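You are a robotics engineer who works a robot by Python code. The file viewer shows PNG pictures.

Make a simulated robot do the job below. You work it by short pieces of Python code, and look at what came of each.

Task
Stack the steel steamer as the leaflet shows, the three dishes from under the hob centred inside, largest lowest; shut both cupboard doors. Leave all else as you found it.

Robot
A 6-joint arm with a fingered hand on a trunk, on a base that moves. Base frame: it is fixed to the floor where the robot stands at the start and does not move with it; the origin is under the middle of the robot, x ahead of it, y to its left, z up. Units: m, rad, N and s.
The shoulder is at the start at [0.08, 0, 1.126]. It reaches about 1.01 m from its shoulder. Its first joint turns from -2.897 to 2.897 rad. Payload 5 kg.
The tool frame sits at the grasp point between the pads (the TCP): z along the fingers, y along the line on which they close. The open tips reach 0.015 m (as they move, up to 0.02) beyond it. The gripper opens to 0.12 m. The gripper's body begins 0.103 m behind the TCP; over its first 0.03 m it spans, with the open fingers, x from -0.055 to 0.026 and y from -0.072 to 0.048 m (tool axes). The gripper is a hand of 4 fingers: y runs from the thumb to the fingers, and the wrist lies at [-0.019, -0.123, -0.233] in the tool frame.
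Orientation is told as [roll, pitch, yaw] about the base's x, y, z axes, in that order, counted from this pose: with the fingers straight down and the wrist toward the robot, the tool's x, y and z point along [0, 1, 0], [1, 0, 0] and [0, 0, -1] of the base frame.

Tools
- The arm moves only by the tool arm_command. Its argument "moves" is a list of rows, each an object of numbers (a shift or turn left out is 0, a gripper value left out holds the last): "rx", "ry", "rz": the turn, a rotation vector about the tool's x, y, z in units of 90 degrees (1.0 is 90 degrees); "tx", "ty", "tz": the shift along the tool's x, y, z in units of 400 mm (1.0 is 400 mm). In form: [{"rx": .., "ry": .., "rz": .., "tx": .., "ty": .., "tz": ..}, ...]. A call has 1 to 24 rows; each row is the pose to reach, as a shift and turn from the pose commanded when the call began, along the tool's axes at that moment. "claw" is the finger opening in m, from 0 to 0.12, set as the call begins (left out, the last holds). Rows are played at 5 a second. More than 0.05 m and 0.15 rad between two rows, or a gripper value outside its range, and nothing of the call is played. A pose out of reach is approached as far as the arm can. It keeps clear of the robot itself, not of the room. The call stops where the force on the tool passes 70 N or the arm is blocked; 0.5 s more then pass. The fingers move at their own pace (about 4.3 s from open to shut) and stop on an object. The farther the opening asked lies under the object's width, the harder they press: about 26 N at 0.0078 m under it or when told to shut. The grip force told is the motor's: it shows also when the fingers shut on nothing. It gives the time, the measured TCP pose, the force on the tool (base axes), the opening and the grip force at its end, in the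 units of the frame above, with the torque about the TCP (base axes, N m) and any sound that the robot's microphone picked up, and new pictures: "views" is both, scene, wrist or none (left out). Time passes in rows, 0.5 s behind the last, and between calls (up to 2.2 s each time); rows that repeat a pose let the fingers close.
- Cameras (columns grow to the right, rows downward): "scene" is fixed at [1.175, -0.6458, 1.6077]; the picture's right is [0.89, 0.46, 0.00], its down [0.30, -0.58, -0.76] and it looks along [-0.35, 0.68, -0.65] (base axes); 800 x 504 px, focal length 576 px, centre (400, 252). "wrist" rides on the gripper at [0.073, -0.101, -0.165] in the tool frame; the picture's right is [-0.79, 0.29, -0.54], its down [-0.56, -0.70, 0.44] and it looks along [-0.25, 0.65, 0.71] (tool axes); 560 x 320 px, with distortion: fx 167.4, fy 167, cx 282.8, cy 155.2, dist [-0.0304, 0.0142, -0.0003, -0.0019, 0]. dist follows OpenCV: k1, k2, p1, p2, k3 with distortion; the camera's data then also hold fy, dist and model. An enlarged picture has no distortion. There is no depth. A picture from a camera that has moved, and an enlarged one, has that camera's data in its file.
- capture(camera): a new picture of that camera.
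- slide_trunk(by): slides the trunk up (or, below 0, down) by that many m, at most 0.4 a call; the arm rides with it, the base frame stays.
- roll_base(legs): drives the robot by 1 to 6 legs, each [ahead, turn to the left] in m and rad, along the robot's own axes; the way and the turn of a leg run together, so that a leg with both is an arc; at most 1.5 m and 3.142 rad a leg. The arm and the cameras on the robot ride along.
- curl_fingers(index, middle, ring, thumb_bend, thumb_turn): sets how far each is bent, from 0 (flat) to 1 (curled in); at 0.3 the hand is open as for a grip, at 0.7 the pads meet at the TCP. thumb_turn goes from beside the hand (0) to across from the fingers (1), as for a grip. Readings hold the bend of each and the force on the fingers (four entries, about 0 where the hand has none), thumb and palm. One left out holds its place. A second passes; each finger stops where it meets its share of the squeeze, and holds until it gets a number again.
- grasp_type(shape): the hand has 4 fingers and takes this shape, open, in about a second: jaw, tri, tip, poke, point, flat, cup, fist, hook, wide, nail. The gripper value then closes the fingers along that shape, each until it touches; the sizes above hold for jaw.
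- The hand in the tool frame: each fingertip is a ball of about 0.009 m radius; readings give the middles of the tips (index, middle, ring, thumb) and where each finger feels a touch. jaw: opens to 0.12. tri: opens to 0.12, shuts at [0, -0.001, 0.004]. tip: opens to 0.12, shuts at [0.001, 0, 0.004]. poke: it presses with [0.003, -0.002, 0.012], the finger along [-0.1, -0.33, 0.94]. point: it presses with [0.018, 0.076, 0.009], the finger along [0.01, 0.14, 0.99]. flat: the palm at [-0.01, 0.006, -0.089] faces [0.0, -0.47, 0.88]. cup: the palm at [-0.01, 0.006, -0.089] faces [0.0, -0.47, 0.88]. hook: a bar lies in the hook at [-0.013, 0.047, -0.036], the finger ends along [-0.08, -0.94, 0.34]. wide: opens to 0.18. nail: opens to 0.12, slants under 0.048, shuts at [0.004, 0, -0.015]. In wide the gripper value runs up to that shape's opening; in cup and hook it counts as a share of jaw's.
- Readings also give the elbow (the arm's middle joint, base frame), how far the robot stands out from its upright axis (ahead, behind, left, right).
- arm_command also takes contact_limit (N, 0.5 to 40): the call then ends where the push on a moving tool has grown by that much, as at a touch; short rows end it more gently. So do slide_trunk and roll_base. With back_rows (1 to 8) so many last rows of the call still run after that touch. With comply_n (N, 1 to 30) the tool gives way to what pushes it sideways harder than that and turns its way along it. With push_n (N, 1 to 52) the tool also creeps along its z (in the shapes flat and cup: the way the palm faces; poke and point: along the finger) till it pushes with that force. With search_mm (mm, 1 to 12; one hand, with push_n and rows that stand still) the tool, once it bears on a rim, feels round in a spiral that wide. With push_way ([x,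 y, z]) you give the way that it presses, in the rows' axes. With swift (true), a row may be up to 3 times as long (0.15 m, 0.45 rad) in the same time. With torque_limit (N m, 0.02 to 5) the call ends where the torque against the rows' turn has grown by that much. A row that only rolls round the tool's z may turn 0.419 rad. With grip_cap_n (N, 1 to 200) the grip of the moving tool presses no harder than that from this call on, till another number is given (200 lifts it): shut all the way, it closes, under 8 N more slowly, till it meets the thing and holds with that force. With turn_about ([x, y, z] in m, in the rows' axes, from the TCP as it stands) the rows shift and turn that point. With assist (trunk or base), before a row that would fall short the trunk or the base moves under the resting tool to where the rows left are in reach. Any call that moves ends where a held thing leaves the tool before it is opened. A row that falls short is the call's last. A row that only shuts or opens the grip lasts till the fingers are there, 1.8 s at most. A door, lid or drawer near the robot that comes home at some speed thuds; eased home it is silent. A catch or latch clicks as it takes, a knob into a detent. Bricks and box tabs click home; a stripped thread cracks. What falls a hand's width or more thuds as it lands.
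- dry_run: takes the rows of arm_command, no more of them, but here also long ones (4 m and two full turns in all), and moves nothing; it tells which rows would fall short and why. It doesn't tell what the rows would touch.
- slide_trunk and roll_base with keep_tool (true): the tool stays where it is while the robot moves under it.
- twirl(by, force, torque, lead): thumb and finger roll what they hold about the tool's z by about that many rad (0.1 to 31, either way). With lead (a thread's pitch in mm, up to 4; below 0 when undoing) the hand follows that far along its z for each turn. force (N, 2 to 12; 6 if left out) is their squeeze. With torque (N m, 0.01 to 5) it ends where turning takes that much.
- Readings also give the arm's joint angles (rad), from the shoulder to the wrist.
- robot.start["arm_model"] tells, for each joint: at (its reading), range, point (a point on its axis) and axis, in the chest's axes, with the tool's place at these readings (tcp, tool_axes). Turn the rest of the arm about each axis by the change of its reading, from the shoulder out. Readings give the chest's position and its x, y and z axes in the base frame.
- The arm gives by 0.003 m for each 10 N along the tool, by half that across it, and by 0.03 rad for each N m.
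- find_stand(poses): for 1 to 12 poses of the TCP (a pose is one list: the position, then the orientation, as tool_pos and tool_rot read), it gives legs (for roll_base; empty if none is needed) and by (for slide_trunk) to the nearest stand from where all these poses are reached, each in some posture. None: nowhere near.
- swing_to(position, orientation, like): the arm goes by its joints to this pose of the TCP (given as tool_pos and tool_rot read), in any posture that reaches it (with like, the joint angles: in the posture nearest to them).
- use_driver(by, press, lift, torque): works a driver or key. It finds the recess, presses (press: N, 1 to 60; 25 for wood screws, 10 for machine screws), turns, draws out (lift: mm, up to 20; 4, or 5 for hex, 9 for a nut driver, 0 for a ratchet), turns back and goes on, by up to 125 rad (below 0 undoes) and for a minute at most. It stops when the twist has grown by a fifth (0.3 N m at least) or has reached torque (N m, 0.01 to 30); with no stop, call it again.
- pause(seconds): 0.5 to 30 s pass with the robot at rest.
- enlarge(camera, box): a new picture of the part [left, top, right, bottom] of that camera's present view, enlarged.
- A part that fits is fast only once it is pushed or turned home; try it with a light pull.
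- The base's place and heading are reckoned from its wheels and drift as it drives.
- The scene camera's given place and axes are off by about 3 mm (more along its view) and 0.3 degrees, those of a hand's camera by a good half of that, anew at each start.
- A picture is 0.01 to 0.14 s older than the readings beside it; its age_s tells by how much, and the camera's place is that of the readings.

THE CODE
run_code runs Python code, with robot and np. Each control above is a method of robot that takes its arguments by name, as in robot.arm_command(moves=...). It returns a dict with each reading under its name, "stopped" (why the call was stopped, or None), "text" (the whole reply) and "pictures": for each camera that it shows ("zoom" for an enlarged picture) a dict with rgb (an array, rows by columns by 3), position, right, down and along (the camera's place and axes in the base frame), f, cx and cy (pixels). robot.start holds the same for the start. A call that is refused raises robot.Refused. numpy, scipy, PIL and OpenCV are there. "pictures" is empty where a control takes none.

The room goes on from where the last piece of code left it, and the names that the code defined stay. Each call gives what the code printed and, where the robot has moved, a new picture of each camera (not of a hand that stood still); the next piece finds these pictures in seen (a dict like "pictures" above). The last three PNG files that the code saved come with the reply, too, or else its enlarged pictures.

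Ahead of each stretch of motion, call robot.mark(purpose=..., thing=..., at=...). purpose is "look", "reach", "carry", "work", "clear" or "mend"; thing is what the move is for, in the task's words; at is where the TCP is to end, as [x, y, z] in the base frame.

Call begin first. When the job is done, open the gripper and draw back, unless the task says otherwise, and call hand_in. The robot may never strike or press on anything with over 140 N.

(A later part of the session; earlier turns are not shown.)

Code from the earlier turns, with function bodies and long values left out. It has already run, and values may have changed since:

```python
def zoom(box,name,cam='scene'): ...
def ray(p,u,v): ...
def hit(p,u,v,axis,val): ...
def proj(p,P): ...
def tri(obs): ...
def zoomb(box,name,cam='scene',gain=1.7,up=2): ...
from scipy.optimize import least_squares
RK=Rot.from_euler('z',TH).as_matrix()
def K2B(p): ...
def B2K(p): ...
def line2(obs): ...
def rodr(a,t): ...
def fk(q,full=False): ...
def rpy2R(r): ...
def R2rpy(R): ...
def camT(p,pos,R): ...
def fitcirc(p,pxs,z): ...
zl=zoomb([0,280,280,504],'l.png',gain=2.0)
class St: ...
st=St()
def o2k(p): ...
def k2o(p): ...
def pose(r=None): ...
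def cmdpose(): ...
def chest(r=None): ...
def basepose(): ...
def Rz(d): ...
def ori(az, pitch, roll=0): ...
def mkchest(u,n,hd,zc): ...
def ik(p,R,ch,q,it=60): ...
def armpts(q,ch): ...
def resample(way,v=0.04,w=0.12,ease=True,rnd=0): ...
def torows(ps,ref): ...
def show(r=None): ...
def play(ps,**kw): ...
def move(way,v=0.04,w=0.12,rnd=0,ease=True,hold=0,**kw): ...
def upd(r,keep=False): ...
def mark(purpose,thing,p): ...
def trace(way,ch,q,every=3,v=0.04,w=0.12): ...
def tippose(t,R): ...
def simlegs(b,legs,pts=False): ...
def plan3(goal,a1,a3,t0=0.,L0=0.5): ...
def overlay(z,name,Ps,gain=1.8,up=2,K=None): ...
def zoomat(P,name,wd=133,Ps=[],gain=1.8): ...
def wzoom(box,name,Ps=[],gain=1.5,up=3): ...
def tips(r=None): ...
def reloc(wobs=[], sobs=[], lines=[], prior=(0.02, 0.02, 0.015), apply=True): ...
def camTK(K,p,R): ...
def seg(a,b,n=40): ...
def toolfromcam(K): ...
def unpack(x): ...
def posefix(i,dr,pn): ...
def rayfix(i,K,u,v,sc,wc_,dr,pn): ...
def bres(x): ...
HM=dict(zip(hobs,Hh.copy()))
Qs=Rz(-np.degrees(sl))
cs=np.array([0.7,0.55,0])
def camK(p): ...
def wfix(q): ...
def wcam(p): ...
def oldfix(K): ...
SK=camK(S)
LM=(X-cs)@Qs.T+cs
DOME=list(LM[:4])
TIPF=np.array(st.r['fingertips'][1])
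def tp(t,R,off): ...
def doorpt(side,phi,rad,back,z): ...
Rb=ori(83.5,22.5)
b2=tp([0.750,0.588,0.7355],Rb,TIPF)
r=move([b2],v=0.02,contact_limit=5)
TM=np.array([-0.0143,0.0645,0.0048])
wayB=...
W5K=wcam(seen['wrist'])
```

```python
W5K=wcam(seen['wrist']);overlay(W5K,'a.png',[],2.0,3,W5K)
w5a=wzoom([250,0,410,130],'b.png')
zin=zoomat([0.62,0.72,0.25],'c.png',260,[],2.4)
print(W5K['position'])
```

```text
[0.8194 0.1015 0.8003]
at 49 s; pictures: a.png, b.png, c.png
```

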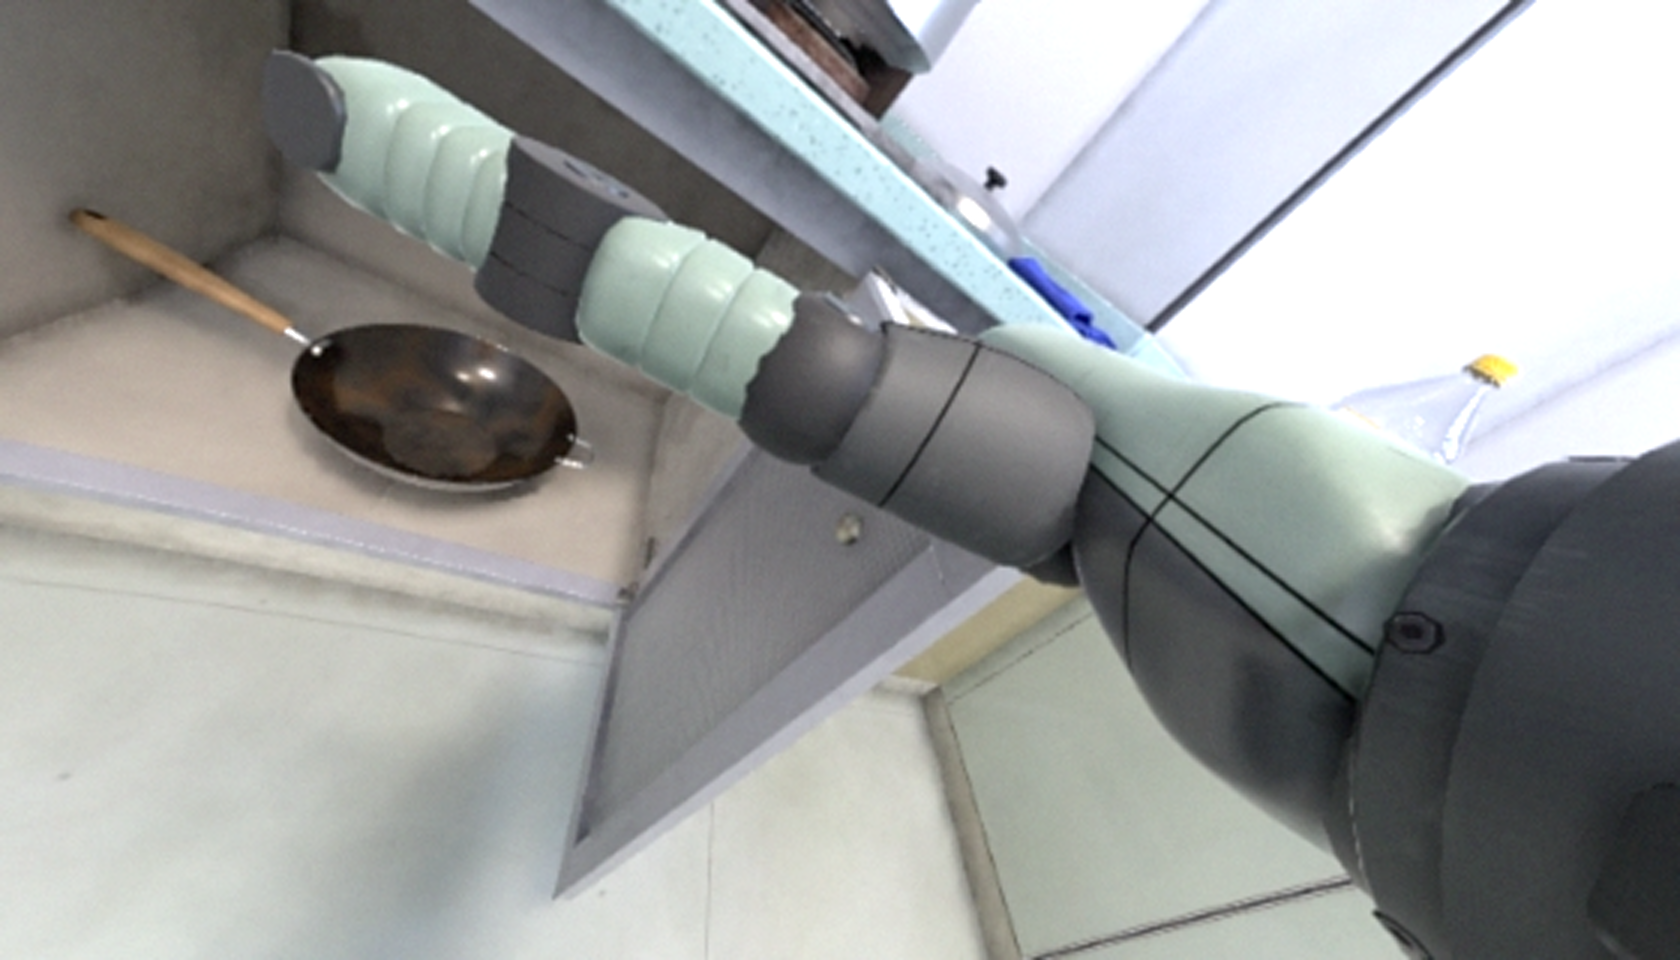

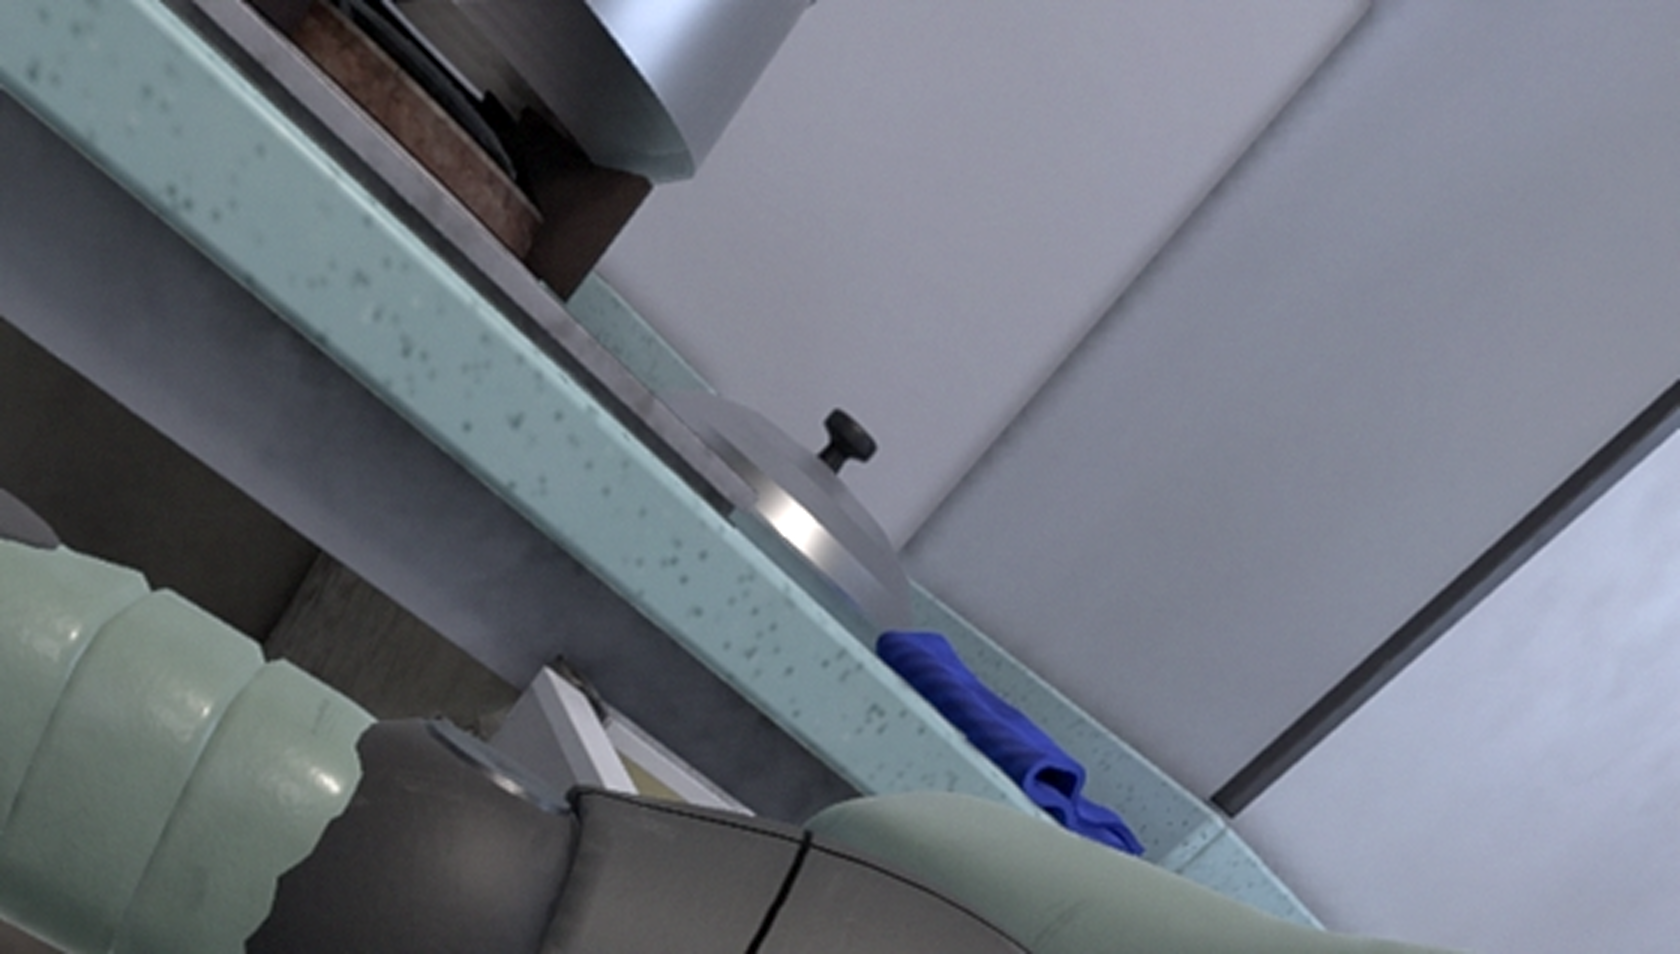

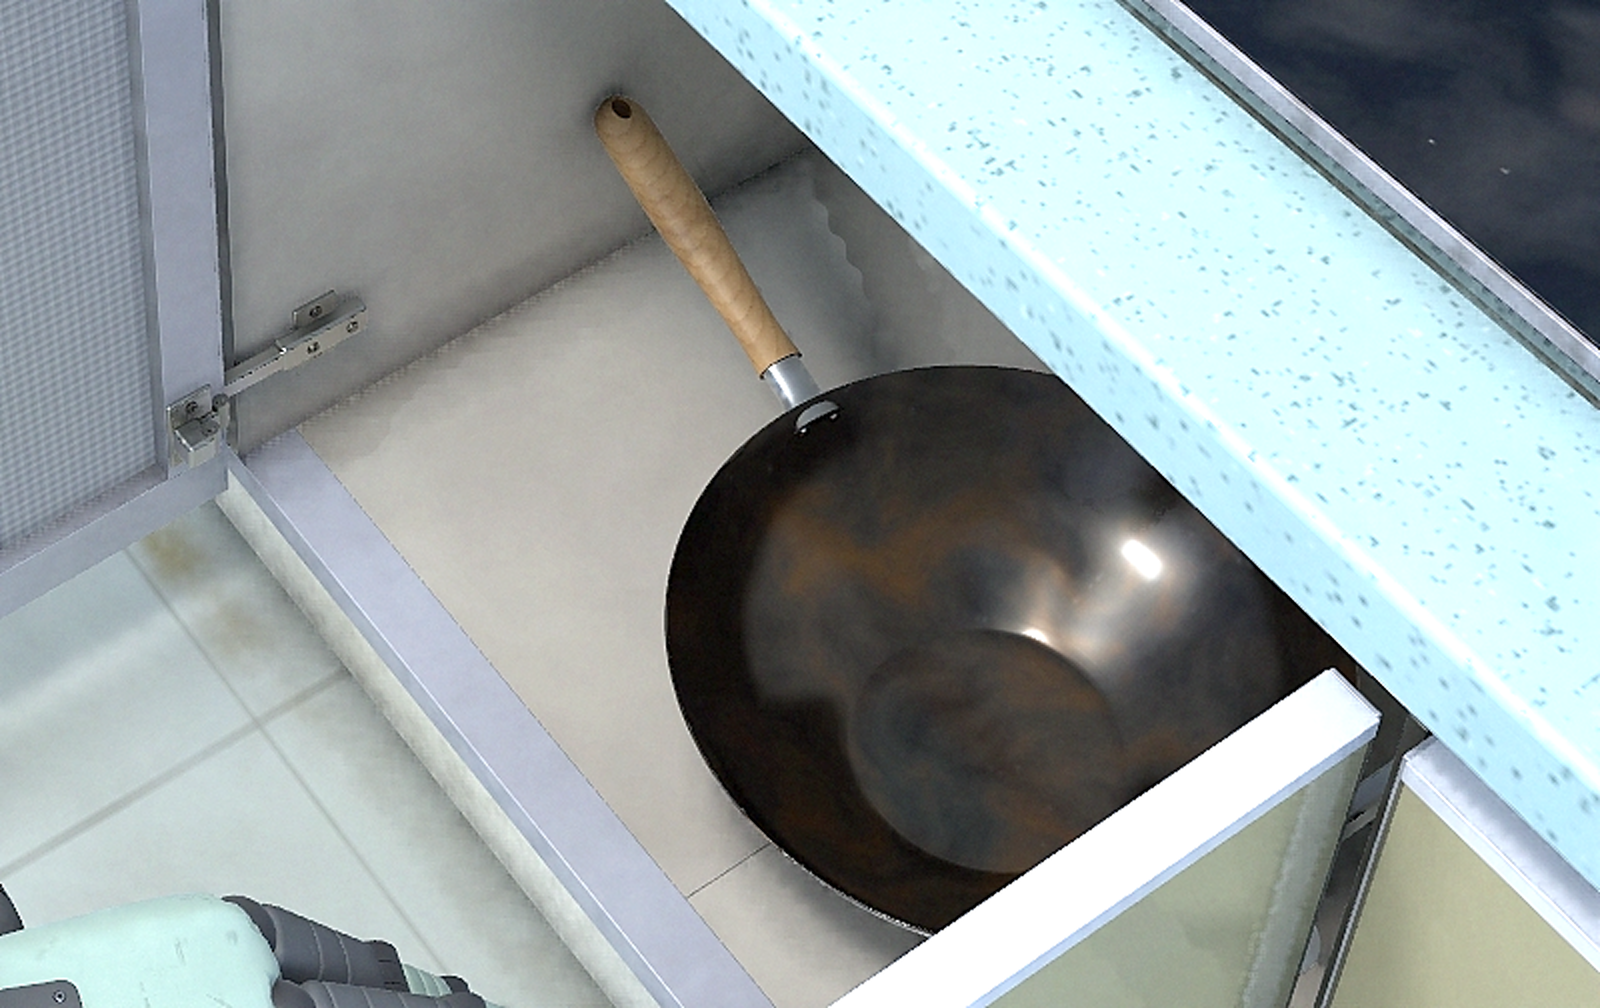

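```python
FTn=np.array(st.r['fingertips']);TI=FTn[0];TR=FTn[2]
p,R=cmdpose();ti=p+R@TI
way=[tp([ti[0]+0.003,ti[1],0.755],R,TI),tp([1.02,0.295,0.758],ori(70,68),TI),tp([1.058,0.295,0.75],ori(69,68),TI),tp([1.058,0.295,0.705],ori(69,68),TI)]
arc=[tp(doorpt(1,phi,0.258,-0.010,zt),ori(az,pit),TI) for phi,pit,az,zt in [(88,68,70,0.702),(75,68,73,0.702),(60,66,77,0.70),(45,60,81,0.697),(30,52,84,0.693),(18,44,86,0.69),(7,38,87,0.69)]]
fin=tp(doorpt(1,-0.8,0.258,-0.010,0.69),ori(87,38),TI)
trace([cmdpose()]+way+arc+[fin],chest(),st.r['joint angles'],4)
mark('work','shut the right cupboard door',fin[0])
move(way+arc,v=0.026,w=0.1,rnd=0.6);print(tips())
move([fin],v=0.01,contact_limit=5);print(tips())
```

```text
0 [0.936 0.227 0.68 ] q [ 0.73  0.33  2.39  0.34 -1.75 -0.17] e 0.0 elb [ 0.78 -0.1   0.56] wr [0.89 0.04 0.86]
4 [1.024 0.227 0.727] q [ 0.89  0.5   2.24  0.45 -1.76 -0.2 ] e 0.0 elb [ 0.84 -0.08  0.6 ] wr [0.97 0.03 0.9 ]
8 [0.951 0.232 0.675] q [ 0.77  0.31  2.35  0.4  -1.67 -0.21] e 0.0 elb [ 0.78 -0.11  0.56] wr [0.91 0.03 0.84]
12 [0.831 0.317 0.656] q [ 0.47  0.16  2.31  0.32 -1.28 -0.21] e 0.0 elb [ 0.71 -0.13  0.54] wr [0.82 0.09 0.78]
16 [0.775 0.454 0.633] q [ 0.28  0.2   1.89  0.39 -0.59 -0.33] e 0.0 elb [ 0.7  -0.11  0.55] wr [0.78 0.19 0.68]
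18 [0.77  0.496 0.632] q [ 0.24  0.28  1.76  0.37 -0.52 -0.33] e 0.0 elb [ 0.7  -0.08  0.56] wr [0.78 0.24 0.68]
t 54.8 stop None TCP [0.7718 0.4583 0.6327] z [ 0.0461  0.7801 -0.624 ] y [0.0376 0.6228 0.7815]
 F [-0.6  0.  -0.8] T [-0.   -0.08  0.  ] gap 0.1817 grip 0.1 ff [0.1, 0.1, 0.1, 0.1, 0.1, 0.0] bend [0.26, 0.34, 0.3, 0.29, 0.01]
 q [0.267, 0.208, 0.0, 1.883, 0.365, -0.578, -0.314] chest z 0.9374 base [ 0.6656 -0.3055  1.5805]
  | joints allow a turn about the tool's z of: [2.618, -2.618]
  | heard: click
[[0.7657 0.5073 0.6912]
 [0.7892 0.5014 0.6776]
 [0.809  0.5003 0.6872]
 [0.6357 0.3634 0.6615]]
t 56.6 stop None TCP [0.7702 0.4924 0.632 ] z [ 0.0445  0.7821 -0.6216] y [0.0369 0.6205 0.7833]
 F [ 0.2 -2.2  1.2] T [ 0.12  0.02 -0.02] gap 0.1817 grip 1.0 ff [1.8, 0.1, 0.0, 0.1, 0.0, 0.0] bend [0.26, 0.34, 0.3, 0.29, 0.01]
 q [0.243, 0.281, 0.0, 1.777, 0.344, -0.538, -0.302] chest z 0.9374 base [ 0.6656 -0.3055  1.5805]
  | touch: [[0.0137, 0.0855, 0.0056], -, -, -]
  | joints allow a turn about the tool's z of: [2.967, -2.793]
[[0.764  0.5413 0.6906]
 [0.7875 0.5354 0.677 ]
 [0.8074 0.5344 0.6866]
 [0.6343 0.3972 0.6606]]
at 57 s; pictures: scene, wrist
```

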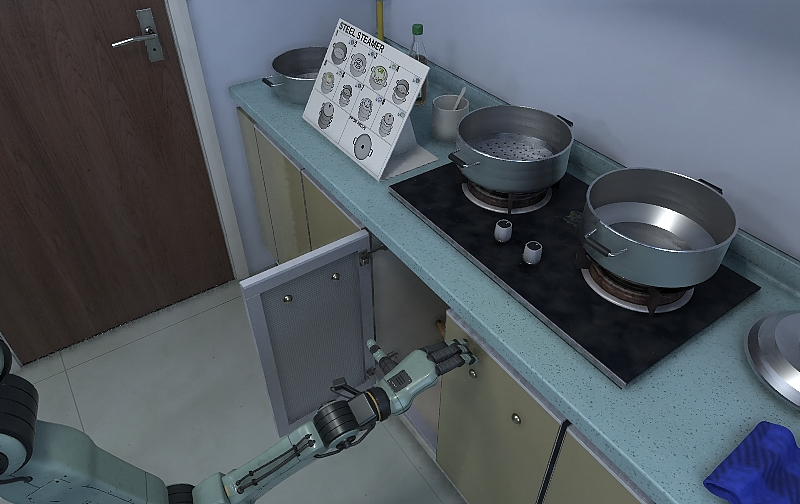

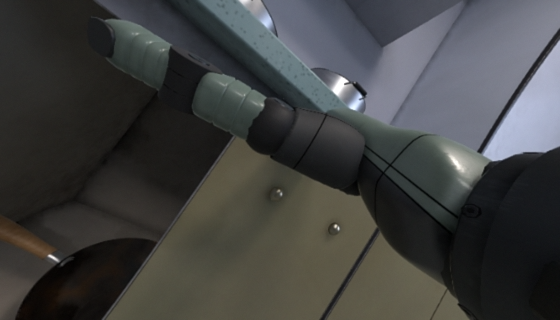

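```python
print(hit(SK,240,282,2,0.7225))
way=[tp([0.76,0.47,0.70],ori(90,46),TR),tp([0.62,0.35,0.745],ori(98,66),TR),tp([0.46,0.30,0.762],ori(106,68),TR),tp([0.36,0.29,0.762],ori(110,68),TR),tp([0.322,0.29,0.752],ori(111,68),TR),tp([0.32,0.29,0.705],ori(111,68),TR)]
arc=[tp(doorpt(-1,phi,0.27,bk,zt),ori(az,pit),TR) for phi,pit,az,bk,zt in [(88,68,110,-.01,0.702),(75,68,107,-.01,0.702),(60,66,103,-.01,0.70),(45,60,100,-.01,0.697),(30,52,98,-.01,0.693),(18,46,97,-.01,0.69),(7,42,96,-.01,0.69)]]
trace([cmdpose()]+way+arc,chest(),st.r['joint angles'],5)
mark('work','shut the left cupboard door',arc[-1][0])
ps=resample([cmdpose()]+way,0.04,0.12,rnd=0.6)+resample([way[-1]]+arc,0.026,0.1,rnd=0.6)
play(ps);print(tips())
zz=zoomat([0.6,0.55,0.70],'a.png',200,list(LM[4:]))
```

```text
[0.3589 0.2255 0.7225]
0 [0.77  0.496 0.632] q [ 0.24  0.28  1.76  0.37 -0.52 -0.33] e 0.0 elb [ 0.7  -0.08  0.56] wr [0.78 0.24 0.68]
5 [0.665 0.358 0.681] q [ 0.1   0.2   2.32  0.15 -1.27 -0.1 ] e 0.0 elb [ 0.68 -0.1   0.55] wr [0.7  0.13 0.8 ]
10 [0.512 0.253 0.727] q [-0.31  0.36  2.55 -0.09 -1.87  0.02] e 0.0 elb [ 0.61 -0.05  0.57] wr [0.57 0.06 0.89]
15 [0.322 0.217 0.729] q [-0.77  0.46  2.35 -0.37 -1.8   0.14] e 0.0 elb [ 0.51 -0.07  0.59] wr [0.41 0.04 0.9 ]
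20 [0.444 0.236 0.673] q [-0.52  0.21  2.48 -0.25 -1.65  0.12] e 0.0 elb [ 0.6  -0.12  0.55] wr [0.51 0.04 0.84]
25 [0.569 0.379 0.645] q [-0.12  0.12  2.19  0.   -0.95 -0.  ] e 0.0 elb [ 0.66 -0.14  0.54] wr [0.62 0.14 0.74]
28 [0.592 0.458 0.638] q [-0.06  0.21  1.94  0.06 -0.67 -0.05] e 0.0 elb [ 0.66 -0.1   0.55] wr [0.64 0.21 0.7 ]
t 64.8 stop None TCP [0.5911 0.4576 0.6395] z [-0.0753  0.7348 -0.6741] y [-0.0651  0.671   0.7386]
 F [ 0.4 -0.3 -0.3] T [-0.05 -0.04 -0.03] gap 0.1815 grip 0.1 ff [0.0, 0.0, 0.0, 0.1, 0.1, 0.1] bend [0.26, 0.34, 0.3, 0.29, 0.01]
 q [-0.056, 0.216, 0.0, 1.946, 0.052, -0.686, -0.042] chest z 0.9374 base [ 0.6656 -0.3055  1.5805]
  | joints allow a turn about the tool's z of: [2.269, -2.443]
  | heard: click
[[0.5767 0.508  0.6943]
 [0.6012 0.5058 0.6814]
 [0.6223 0.5086 0.6903]
 [0.4716 0.3445 0.6753]]
at 65 s; pictures: scene, wrist, a.png
```

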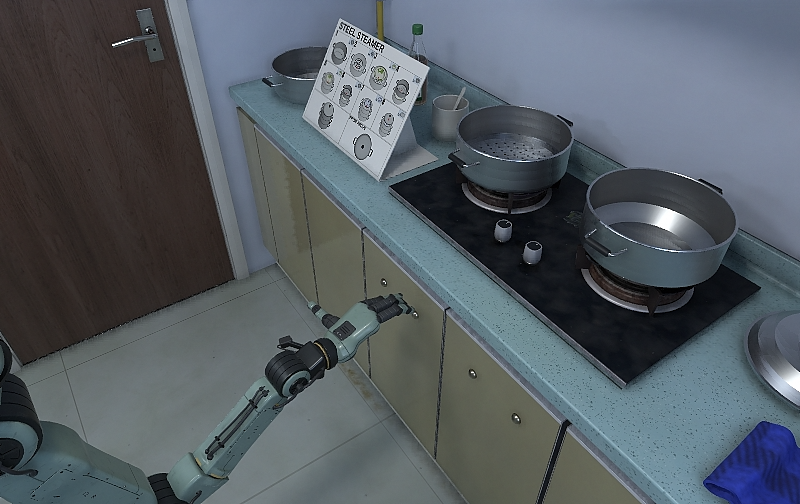

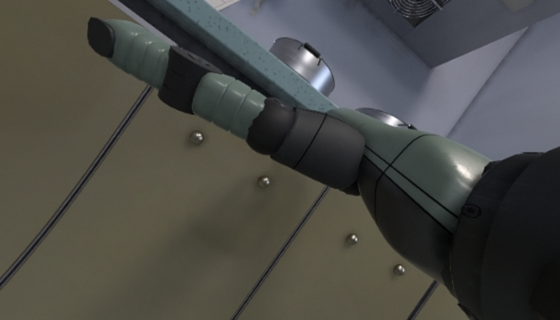

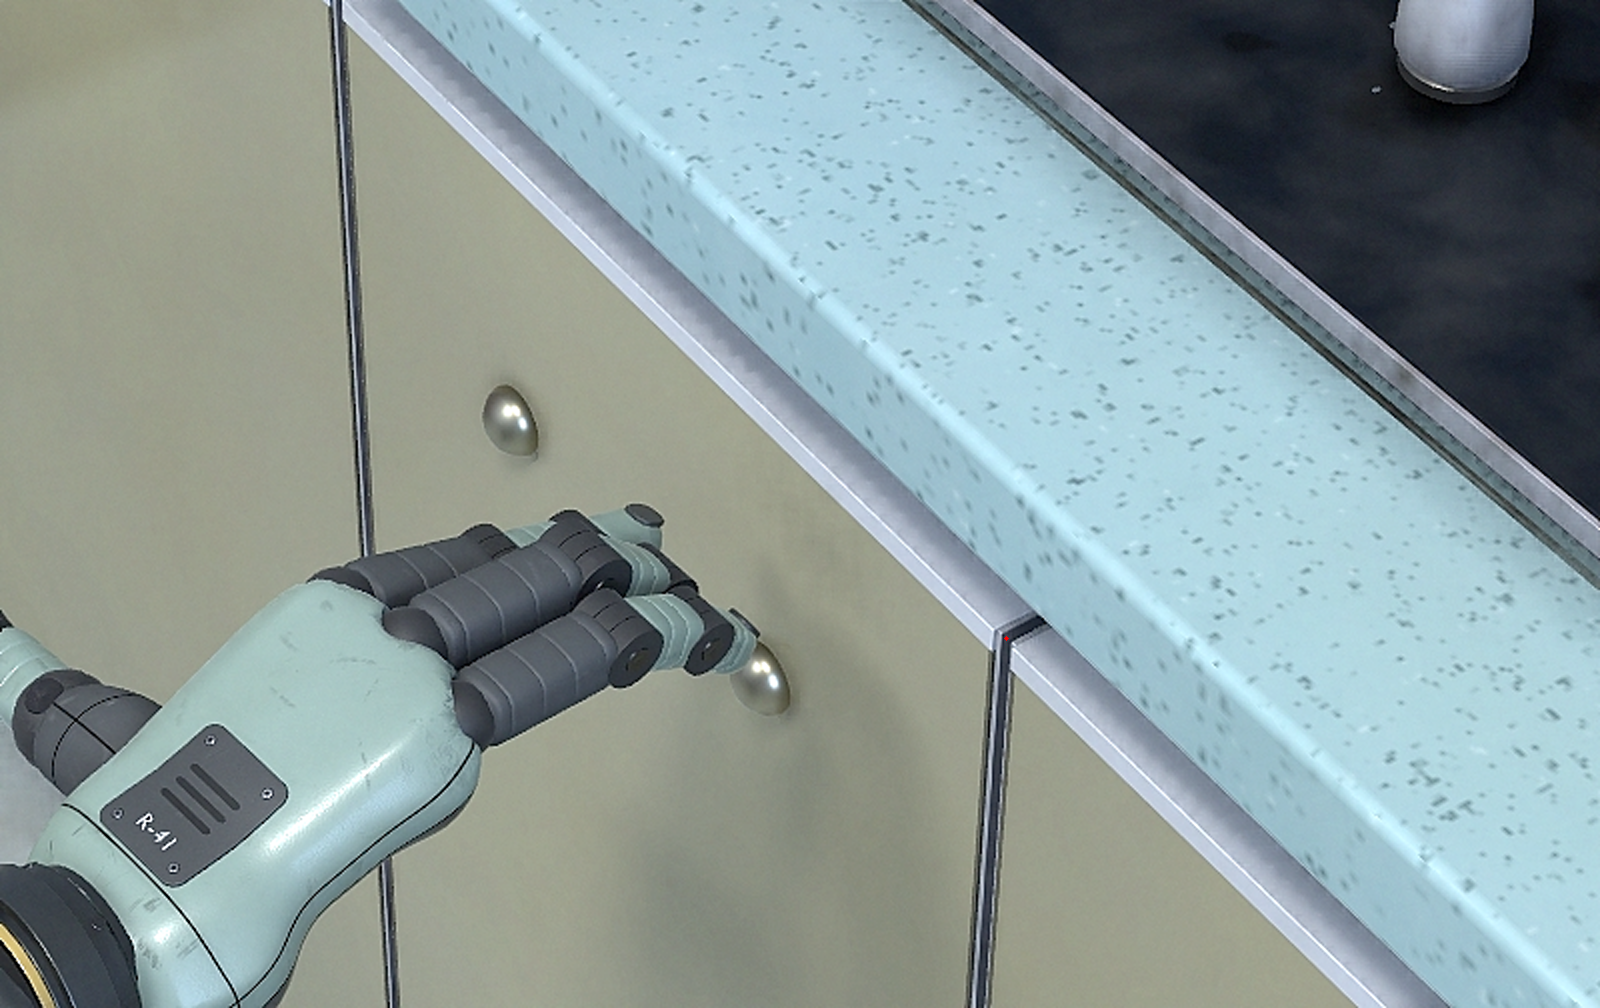

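```python
W6K=wcam(seen['wrist']);w6t=wzoom([250,25,360,105],'b.png')
zL=zoomat([-0.1,0.55,0.70],'a.png',133,[])
mark('clear','cupboard doors',[0.63,0.30,0.66])
move([(np.array([0.635,0.31,0.66]),ori(92,40))])
mark('reach','left pair of cupboard doors',[0.0,0.39,0.66])
b=basepose()
r=upd(robot.roll_base(legs=[[0,float(np.radians(-9)-b[2])]],keep_tool=True))
```

```text
t 66.4 stop None TCP [0.6352 0.3087 0.6615] z [-0.0248  0.7627 -0.6463] y [-0.0134  0.6462  0.763 ]
 F [ 0.  -0.4 -1.1] T [-0.02 -0.03  0.05] gap 0.1815 grip 0.0 ff [0.0, 0.0, 0.0, 0.0, 0.0, 0.1] bend [0.26, 0.34, 0.3, 0.29, 0.01]
 q [-0.003, -0.12, 0.0, 2.395, 0.023, -0.761, -0.012] chest z 0.9374 base [ 0.6656 -0.3055  1.5805]
  | joints allow a turn about the tool's z of: [1.92, -1.92]
t 81.0 stop None TCP [0.6529 0.3091 0.6615] z [ 0.0008  0.763  -0.6464] y [0.0015 0.6464 0.763 ]
 F [ 0.5  0.3 -0.7] T [-0.03  0.01  0.  ] gap 0.1815 grip 0.2 ff [0.0, 0.0, 0.1, 0.1, 0.0, 0.1] bend [0.26, 0.34, 0.3, 0.29, 0.02]
 q [-1.953, 0.119, 0.0, 2.126, -0.29, -0.752, 0.227] chest z 0.9374 base [ 0.6651 -0.3072 -0.1855]
at 81 s; pictures: scene, wrist, b.png, a.png
```

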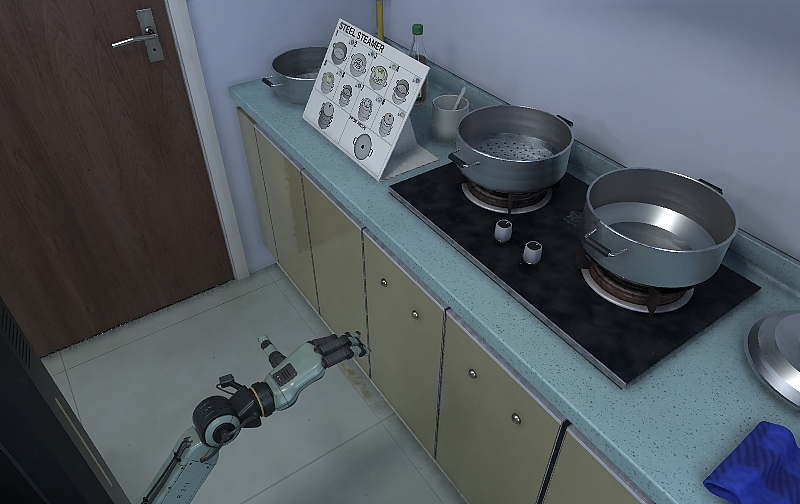

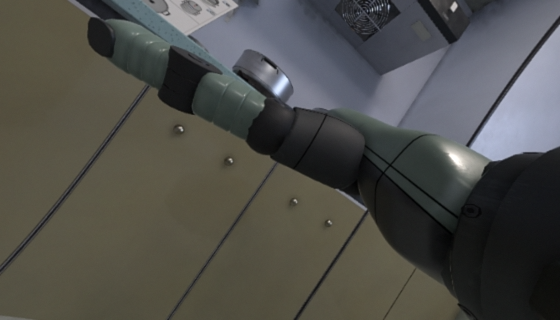

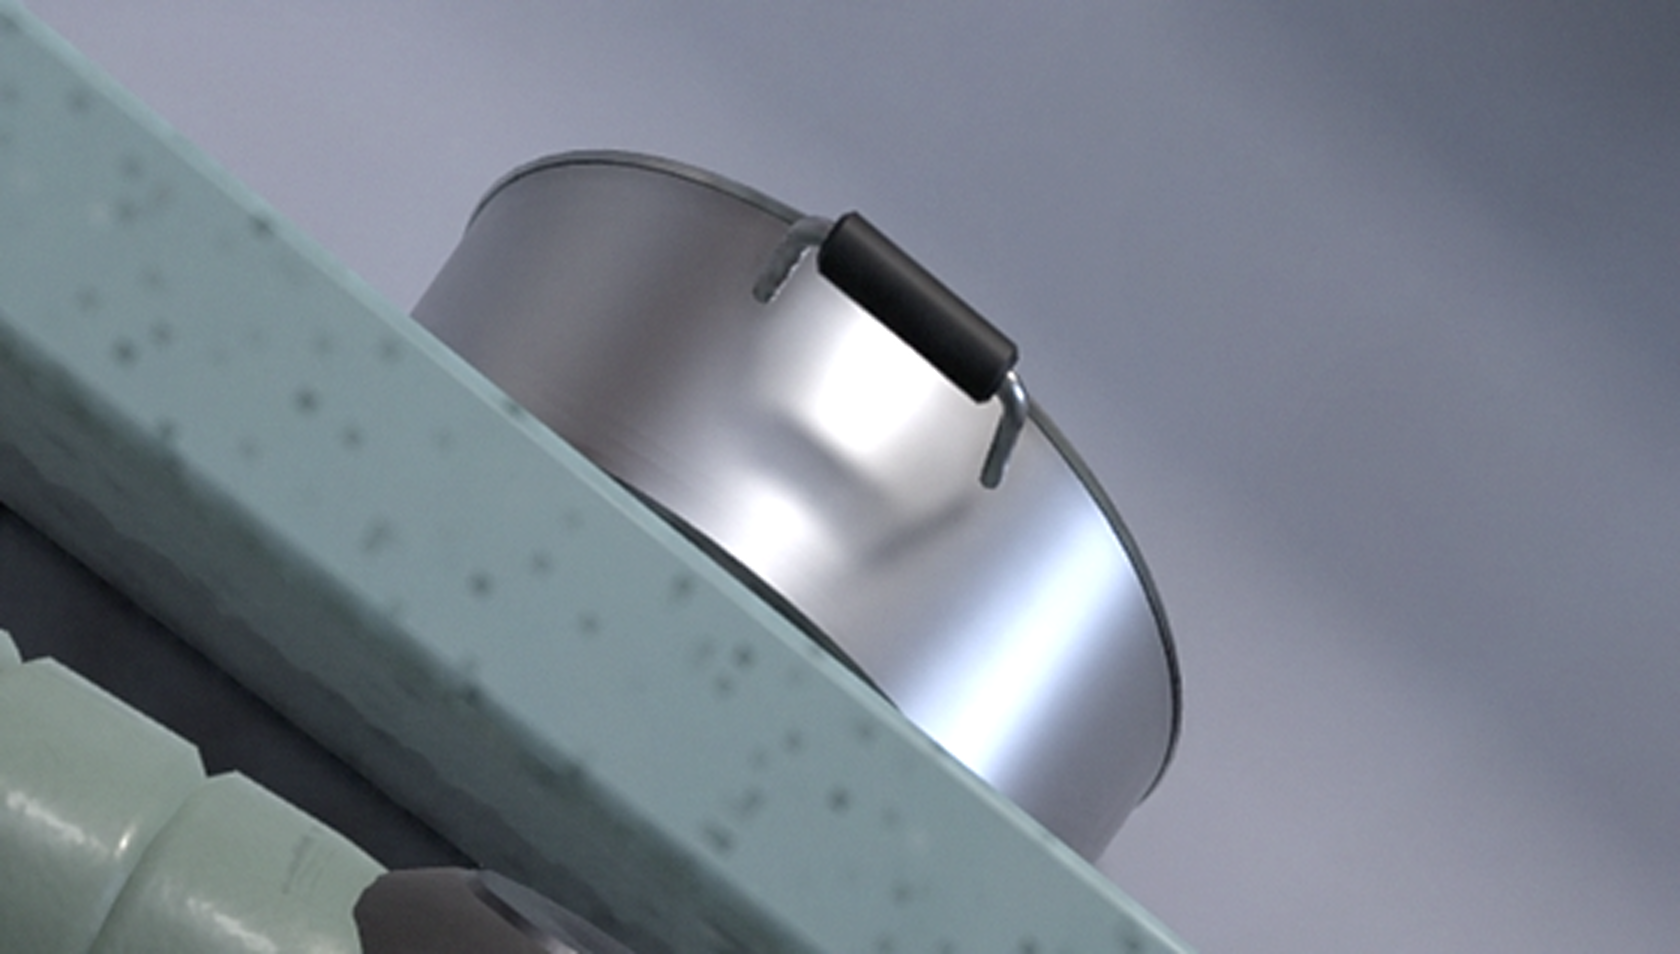

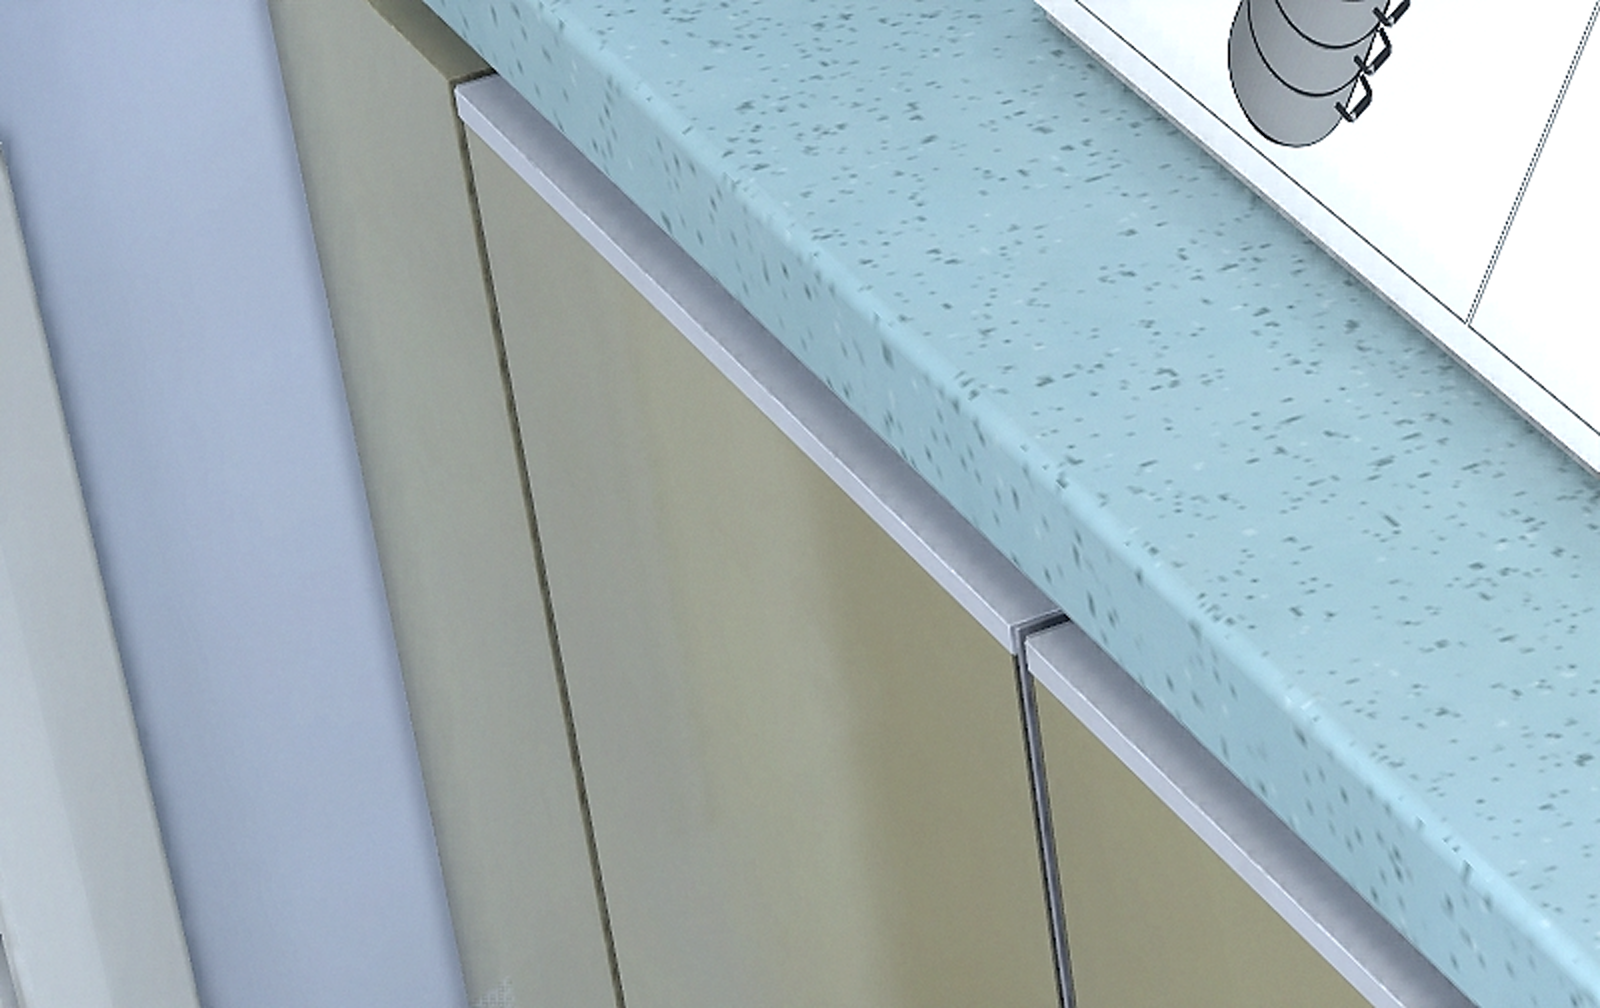

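```python
gDE=hit(zL,1020/2,633/2,2,0.7227);gE=hit(zL,457/2,88/2,2,0.7227);print(gDE,gE)
Wk=wcam(seen['wrist'])
reloc([(Wk,179.5,130,DOME[0]),(Wk,229.5,161,DOME[1]),(Wk,294.5,202,DOME[2]),(Wk,328.5,223,DOME[3])],prior=(0.03,0.03,0.05))
def plan1(goal,L0):
    b=basepose();s=least_squares(lambda v:simlegs(b,[v])[:2]-goal,[L0,0.]);return [[float(s.x[0]),float(s.x[1])]]
legs=plan1([-0.035,-0.22],-0.7);print(basepose(),legs,simlegs(basepose(),legs))
assert abs(legs[0][1])<0.25
r=upd(robot.roll_base(legs=legs))
```

```text
[0.0172 0.5528 0.7227] [-0.3134  0.554   0.7227]
reloc [-0.0049 -0.0027  0.0108] sd [0.0044 0.0028 0.0146] res [-0.1 -0.1 -0.4 -1.   0.   0.1 -0.1  0.1  0.2 -0.4  0.4  0.1 -0.2 -0.1
  0.2]
[ 0.6668 -0.3097 -0.1747] [[-0.7077746906057198, 0.09516070297743469]] [-0.035  -0.22   -0.0796]
t 85.1 stop None TCP [-0.1112  0.388   0.6614] z [-0.0805  0.7581 -0.6471] y [-0.0675  0.6436  0.7624]
 F [ 0.4 -0.  -0.3] T [ 0.01 -0.02 -0.03] gap 0.1815 grip 0.1 ff [0.1, 0.0, 0.0, 0.0, 0.0, 0.0] bend [0.26, 0.34, 0.3, 0.29, 0.02]
 q [-1.953, 0.119, 0.0, 2.126, -0.291, -0.752, 0.227] chest z 0.9372 base [-0.0314 -0.2204 -0.0797]
at 85 s; pictures: scene, wrist
```

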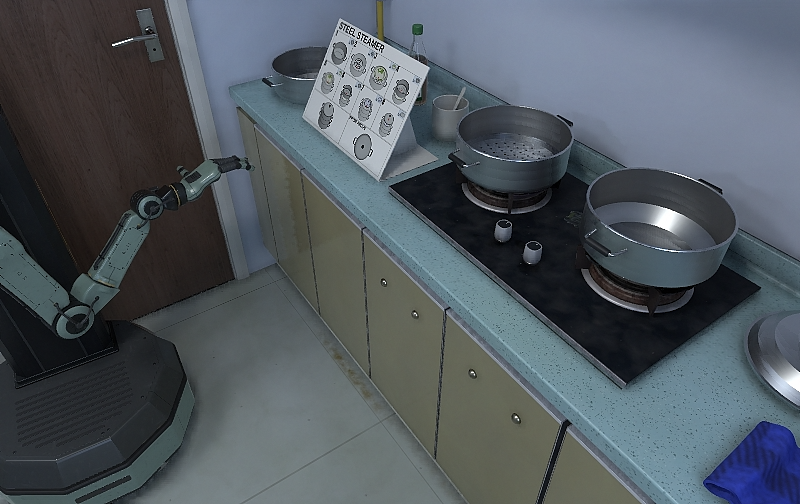

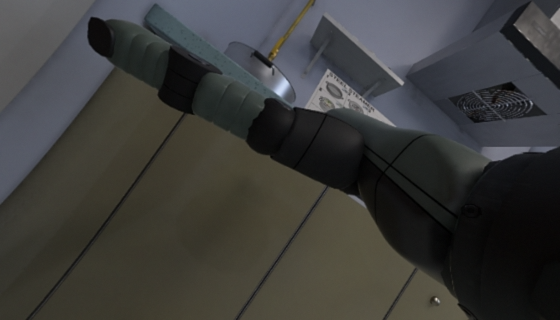

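```python
zlK=camK(zl)
bs=[(832,103),(960,152),(1021,254),(996,390),(985,409),(685,619),(485,633),(461,628),(333,548),(307,416)]
def K2start(P): return (RK@(Qs.T@(P-cs)+cs))
for zz in (0.22,0.24,0.26): print(zz,np.array([K2start(hit(zlK,u/2,v/2,2,zz))[:2] for u,v in bs]).round(3).tolist())
def handmarks(names=('s0','s1','s2','s3')):
    p,R=pose();return [p+R@HM[k] for k in names]
zs=zoomat(handmarks()[1],'a.png',133,handmarks(),2.2)
zbs=zoomat([0.05,-0.12,0.24],'b.png',200,[],2.4)
Wk=wcam(seen['wrist'])
KL=seg([-0.45,0.552,0.7227],[1.68,0.550,0.7227],70)+seg([-0.45,0.552,0.113],[1.68,0.550,0.113],60)+seg([-0.45,0.539,0.7608],[1.65,0.537,0.7608],60)
for u_ in (-0.314,0.0172,0.351,0.689,1.0284): KL+=seg([u_,0.552,0.113],[u_,0.552,0.7227],15)
overlay(Wk,'c.png',KL+DOME,1.8,3,Wk)
```

```text
0.22 [[-0.102, 0.242], [0.017, 0.246], [0.123, 0.189], [0.188, 0.087], [0.192, 0.072], [0.135, -0.139], [0.033, -0.203], [0.017, -0.207], [-0.103, -0.203], [-0.206, -0.139]]
0.24 [[-0.084, 0.229], [0.034, 0.234], [0.138, 0.177], [0.202, 0.077], [0.206, 0.061], [0.15, -0.147], [0.049, -0.209], [0.033, -0.213], [-0.085, -0.209], [-0.186, -0.146]]
0.26 [[-0.066, 0.216], [0.051, 0.221], [0.153, 0.165], [0.216, 0.066], [0.22, 0.051], [0.165, -0.154], [0.065, -0.216], [0.05, -0.22], [-0.066, -0.216], [-0.166, -0.154]]
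at 85 s; pictures: a.png, b.png, c.png
```

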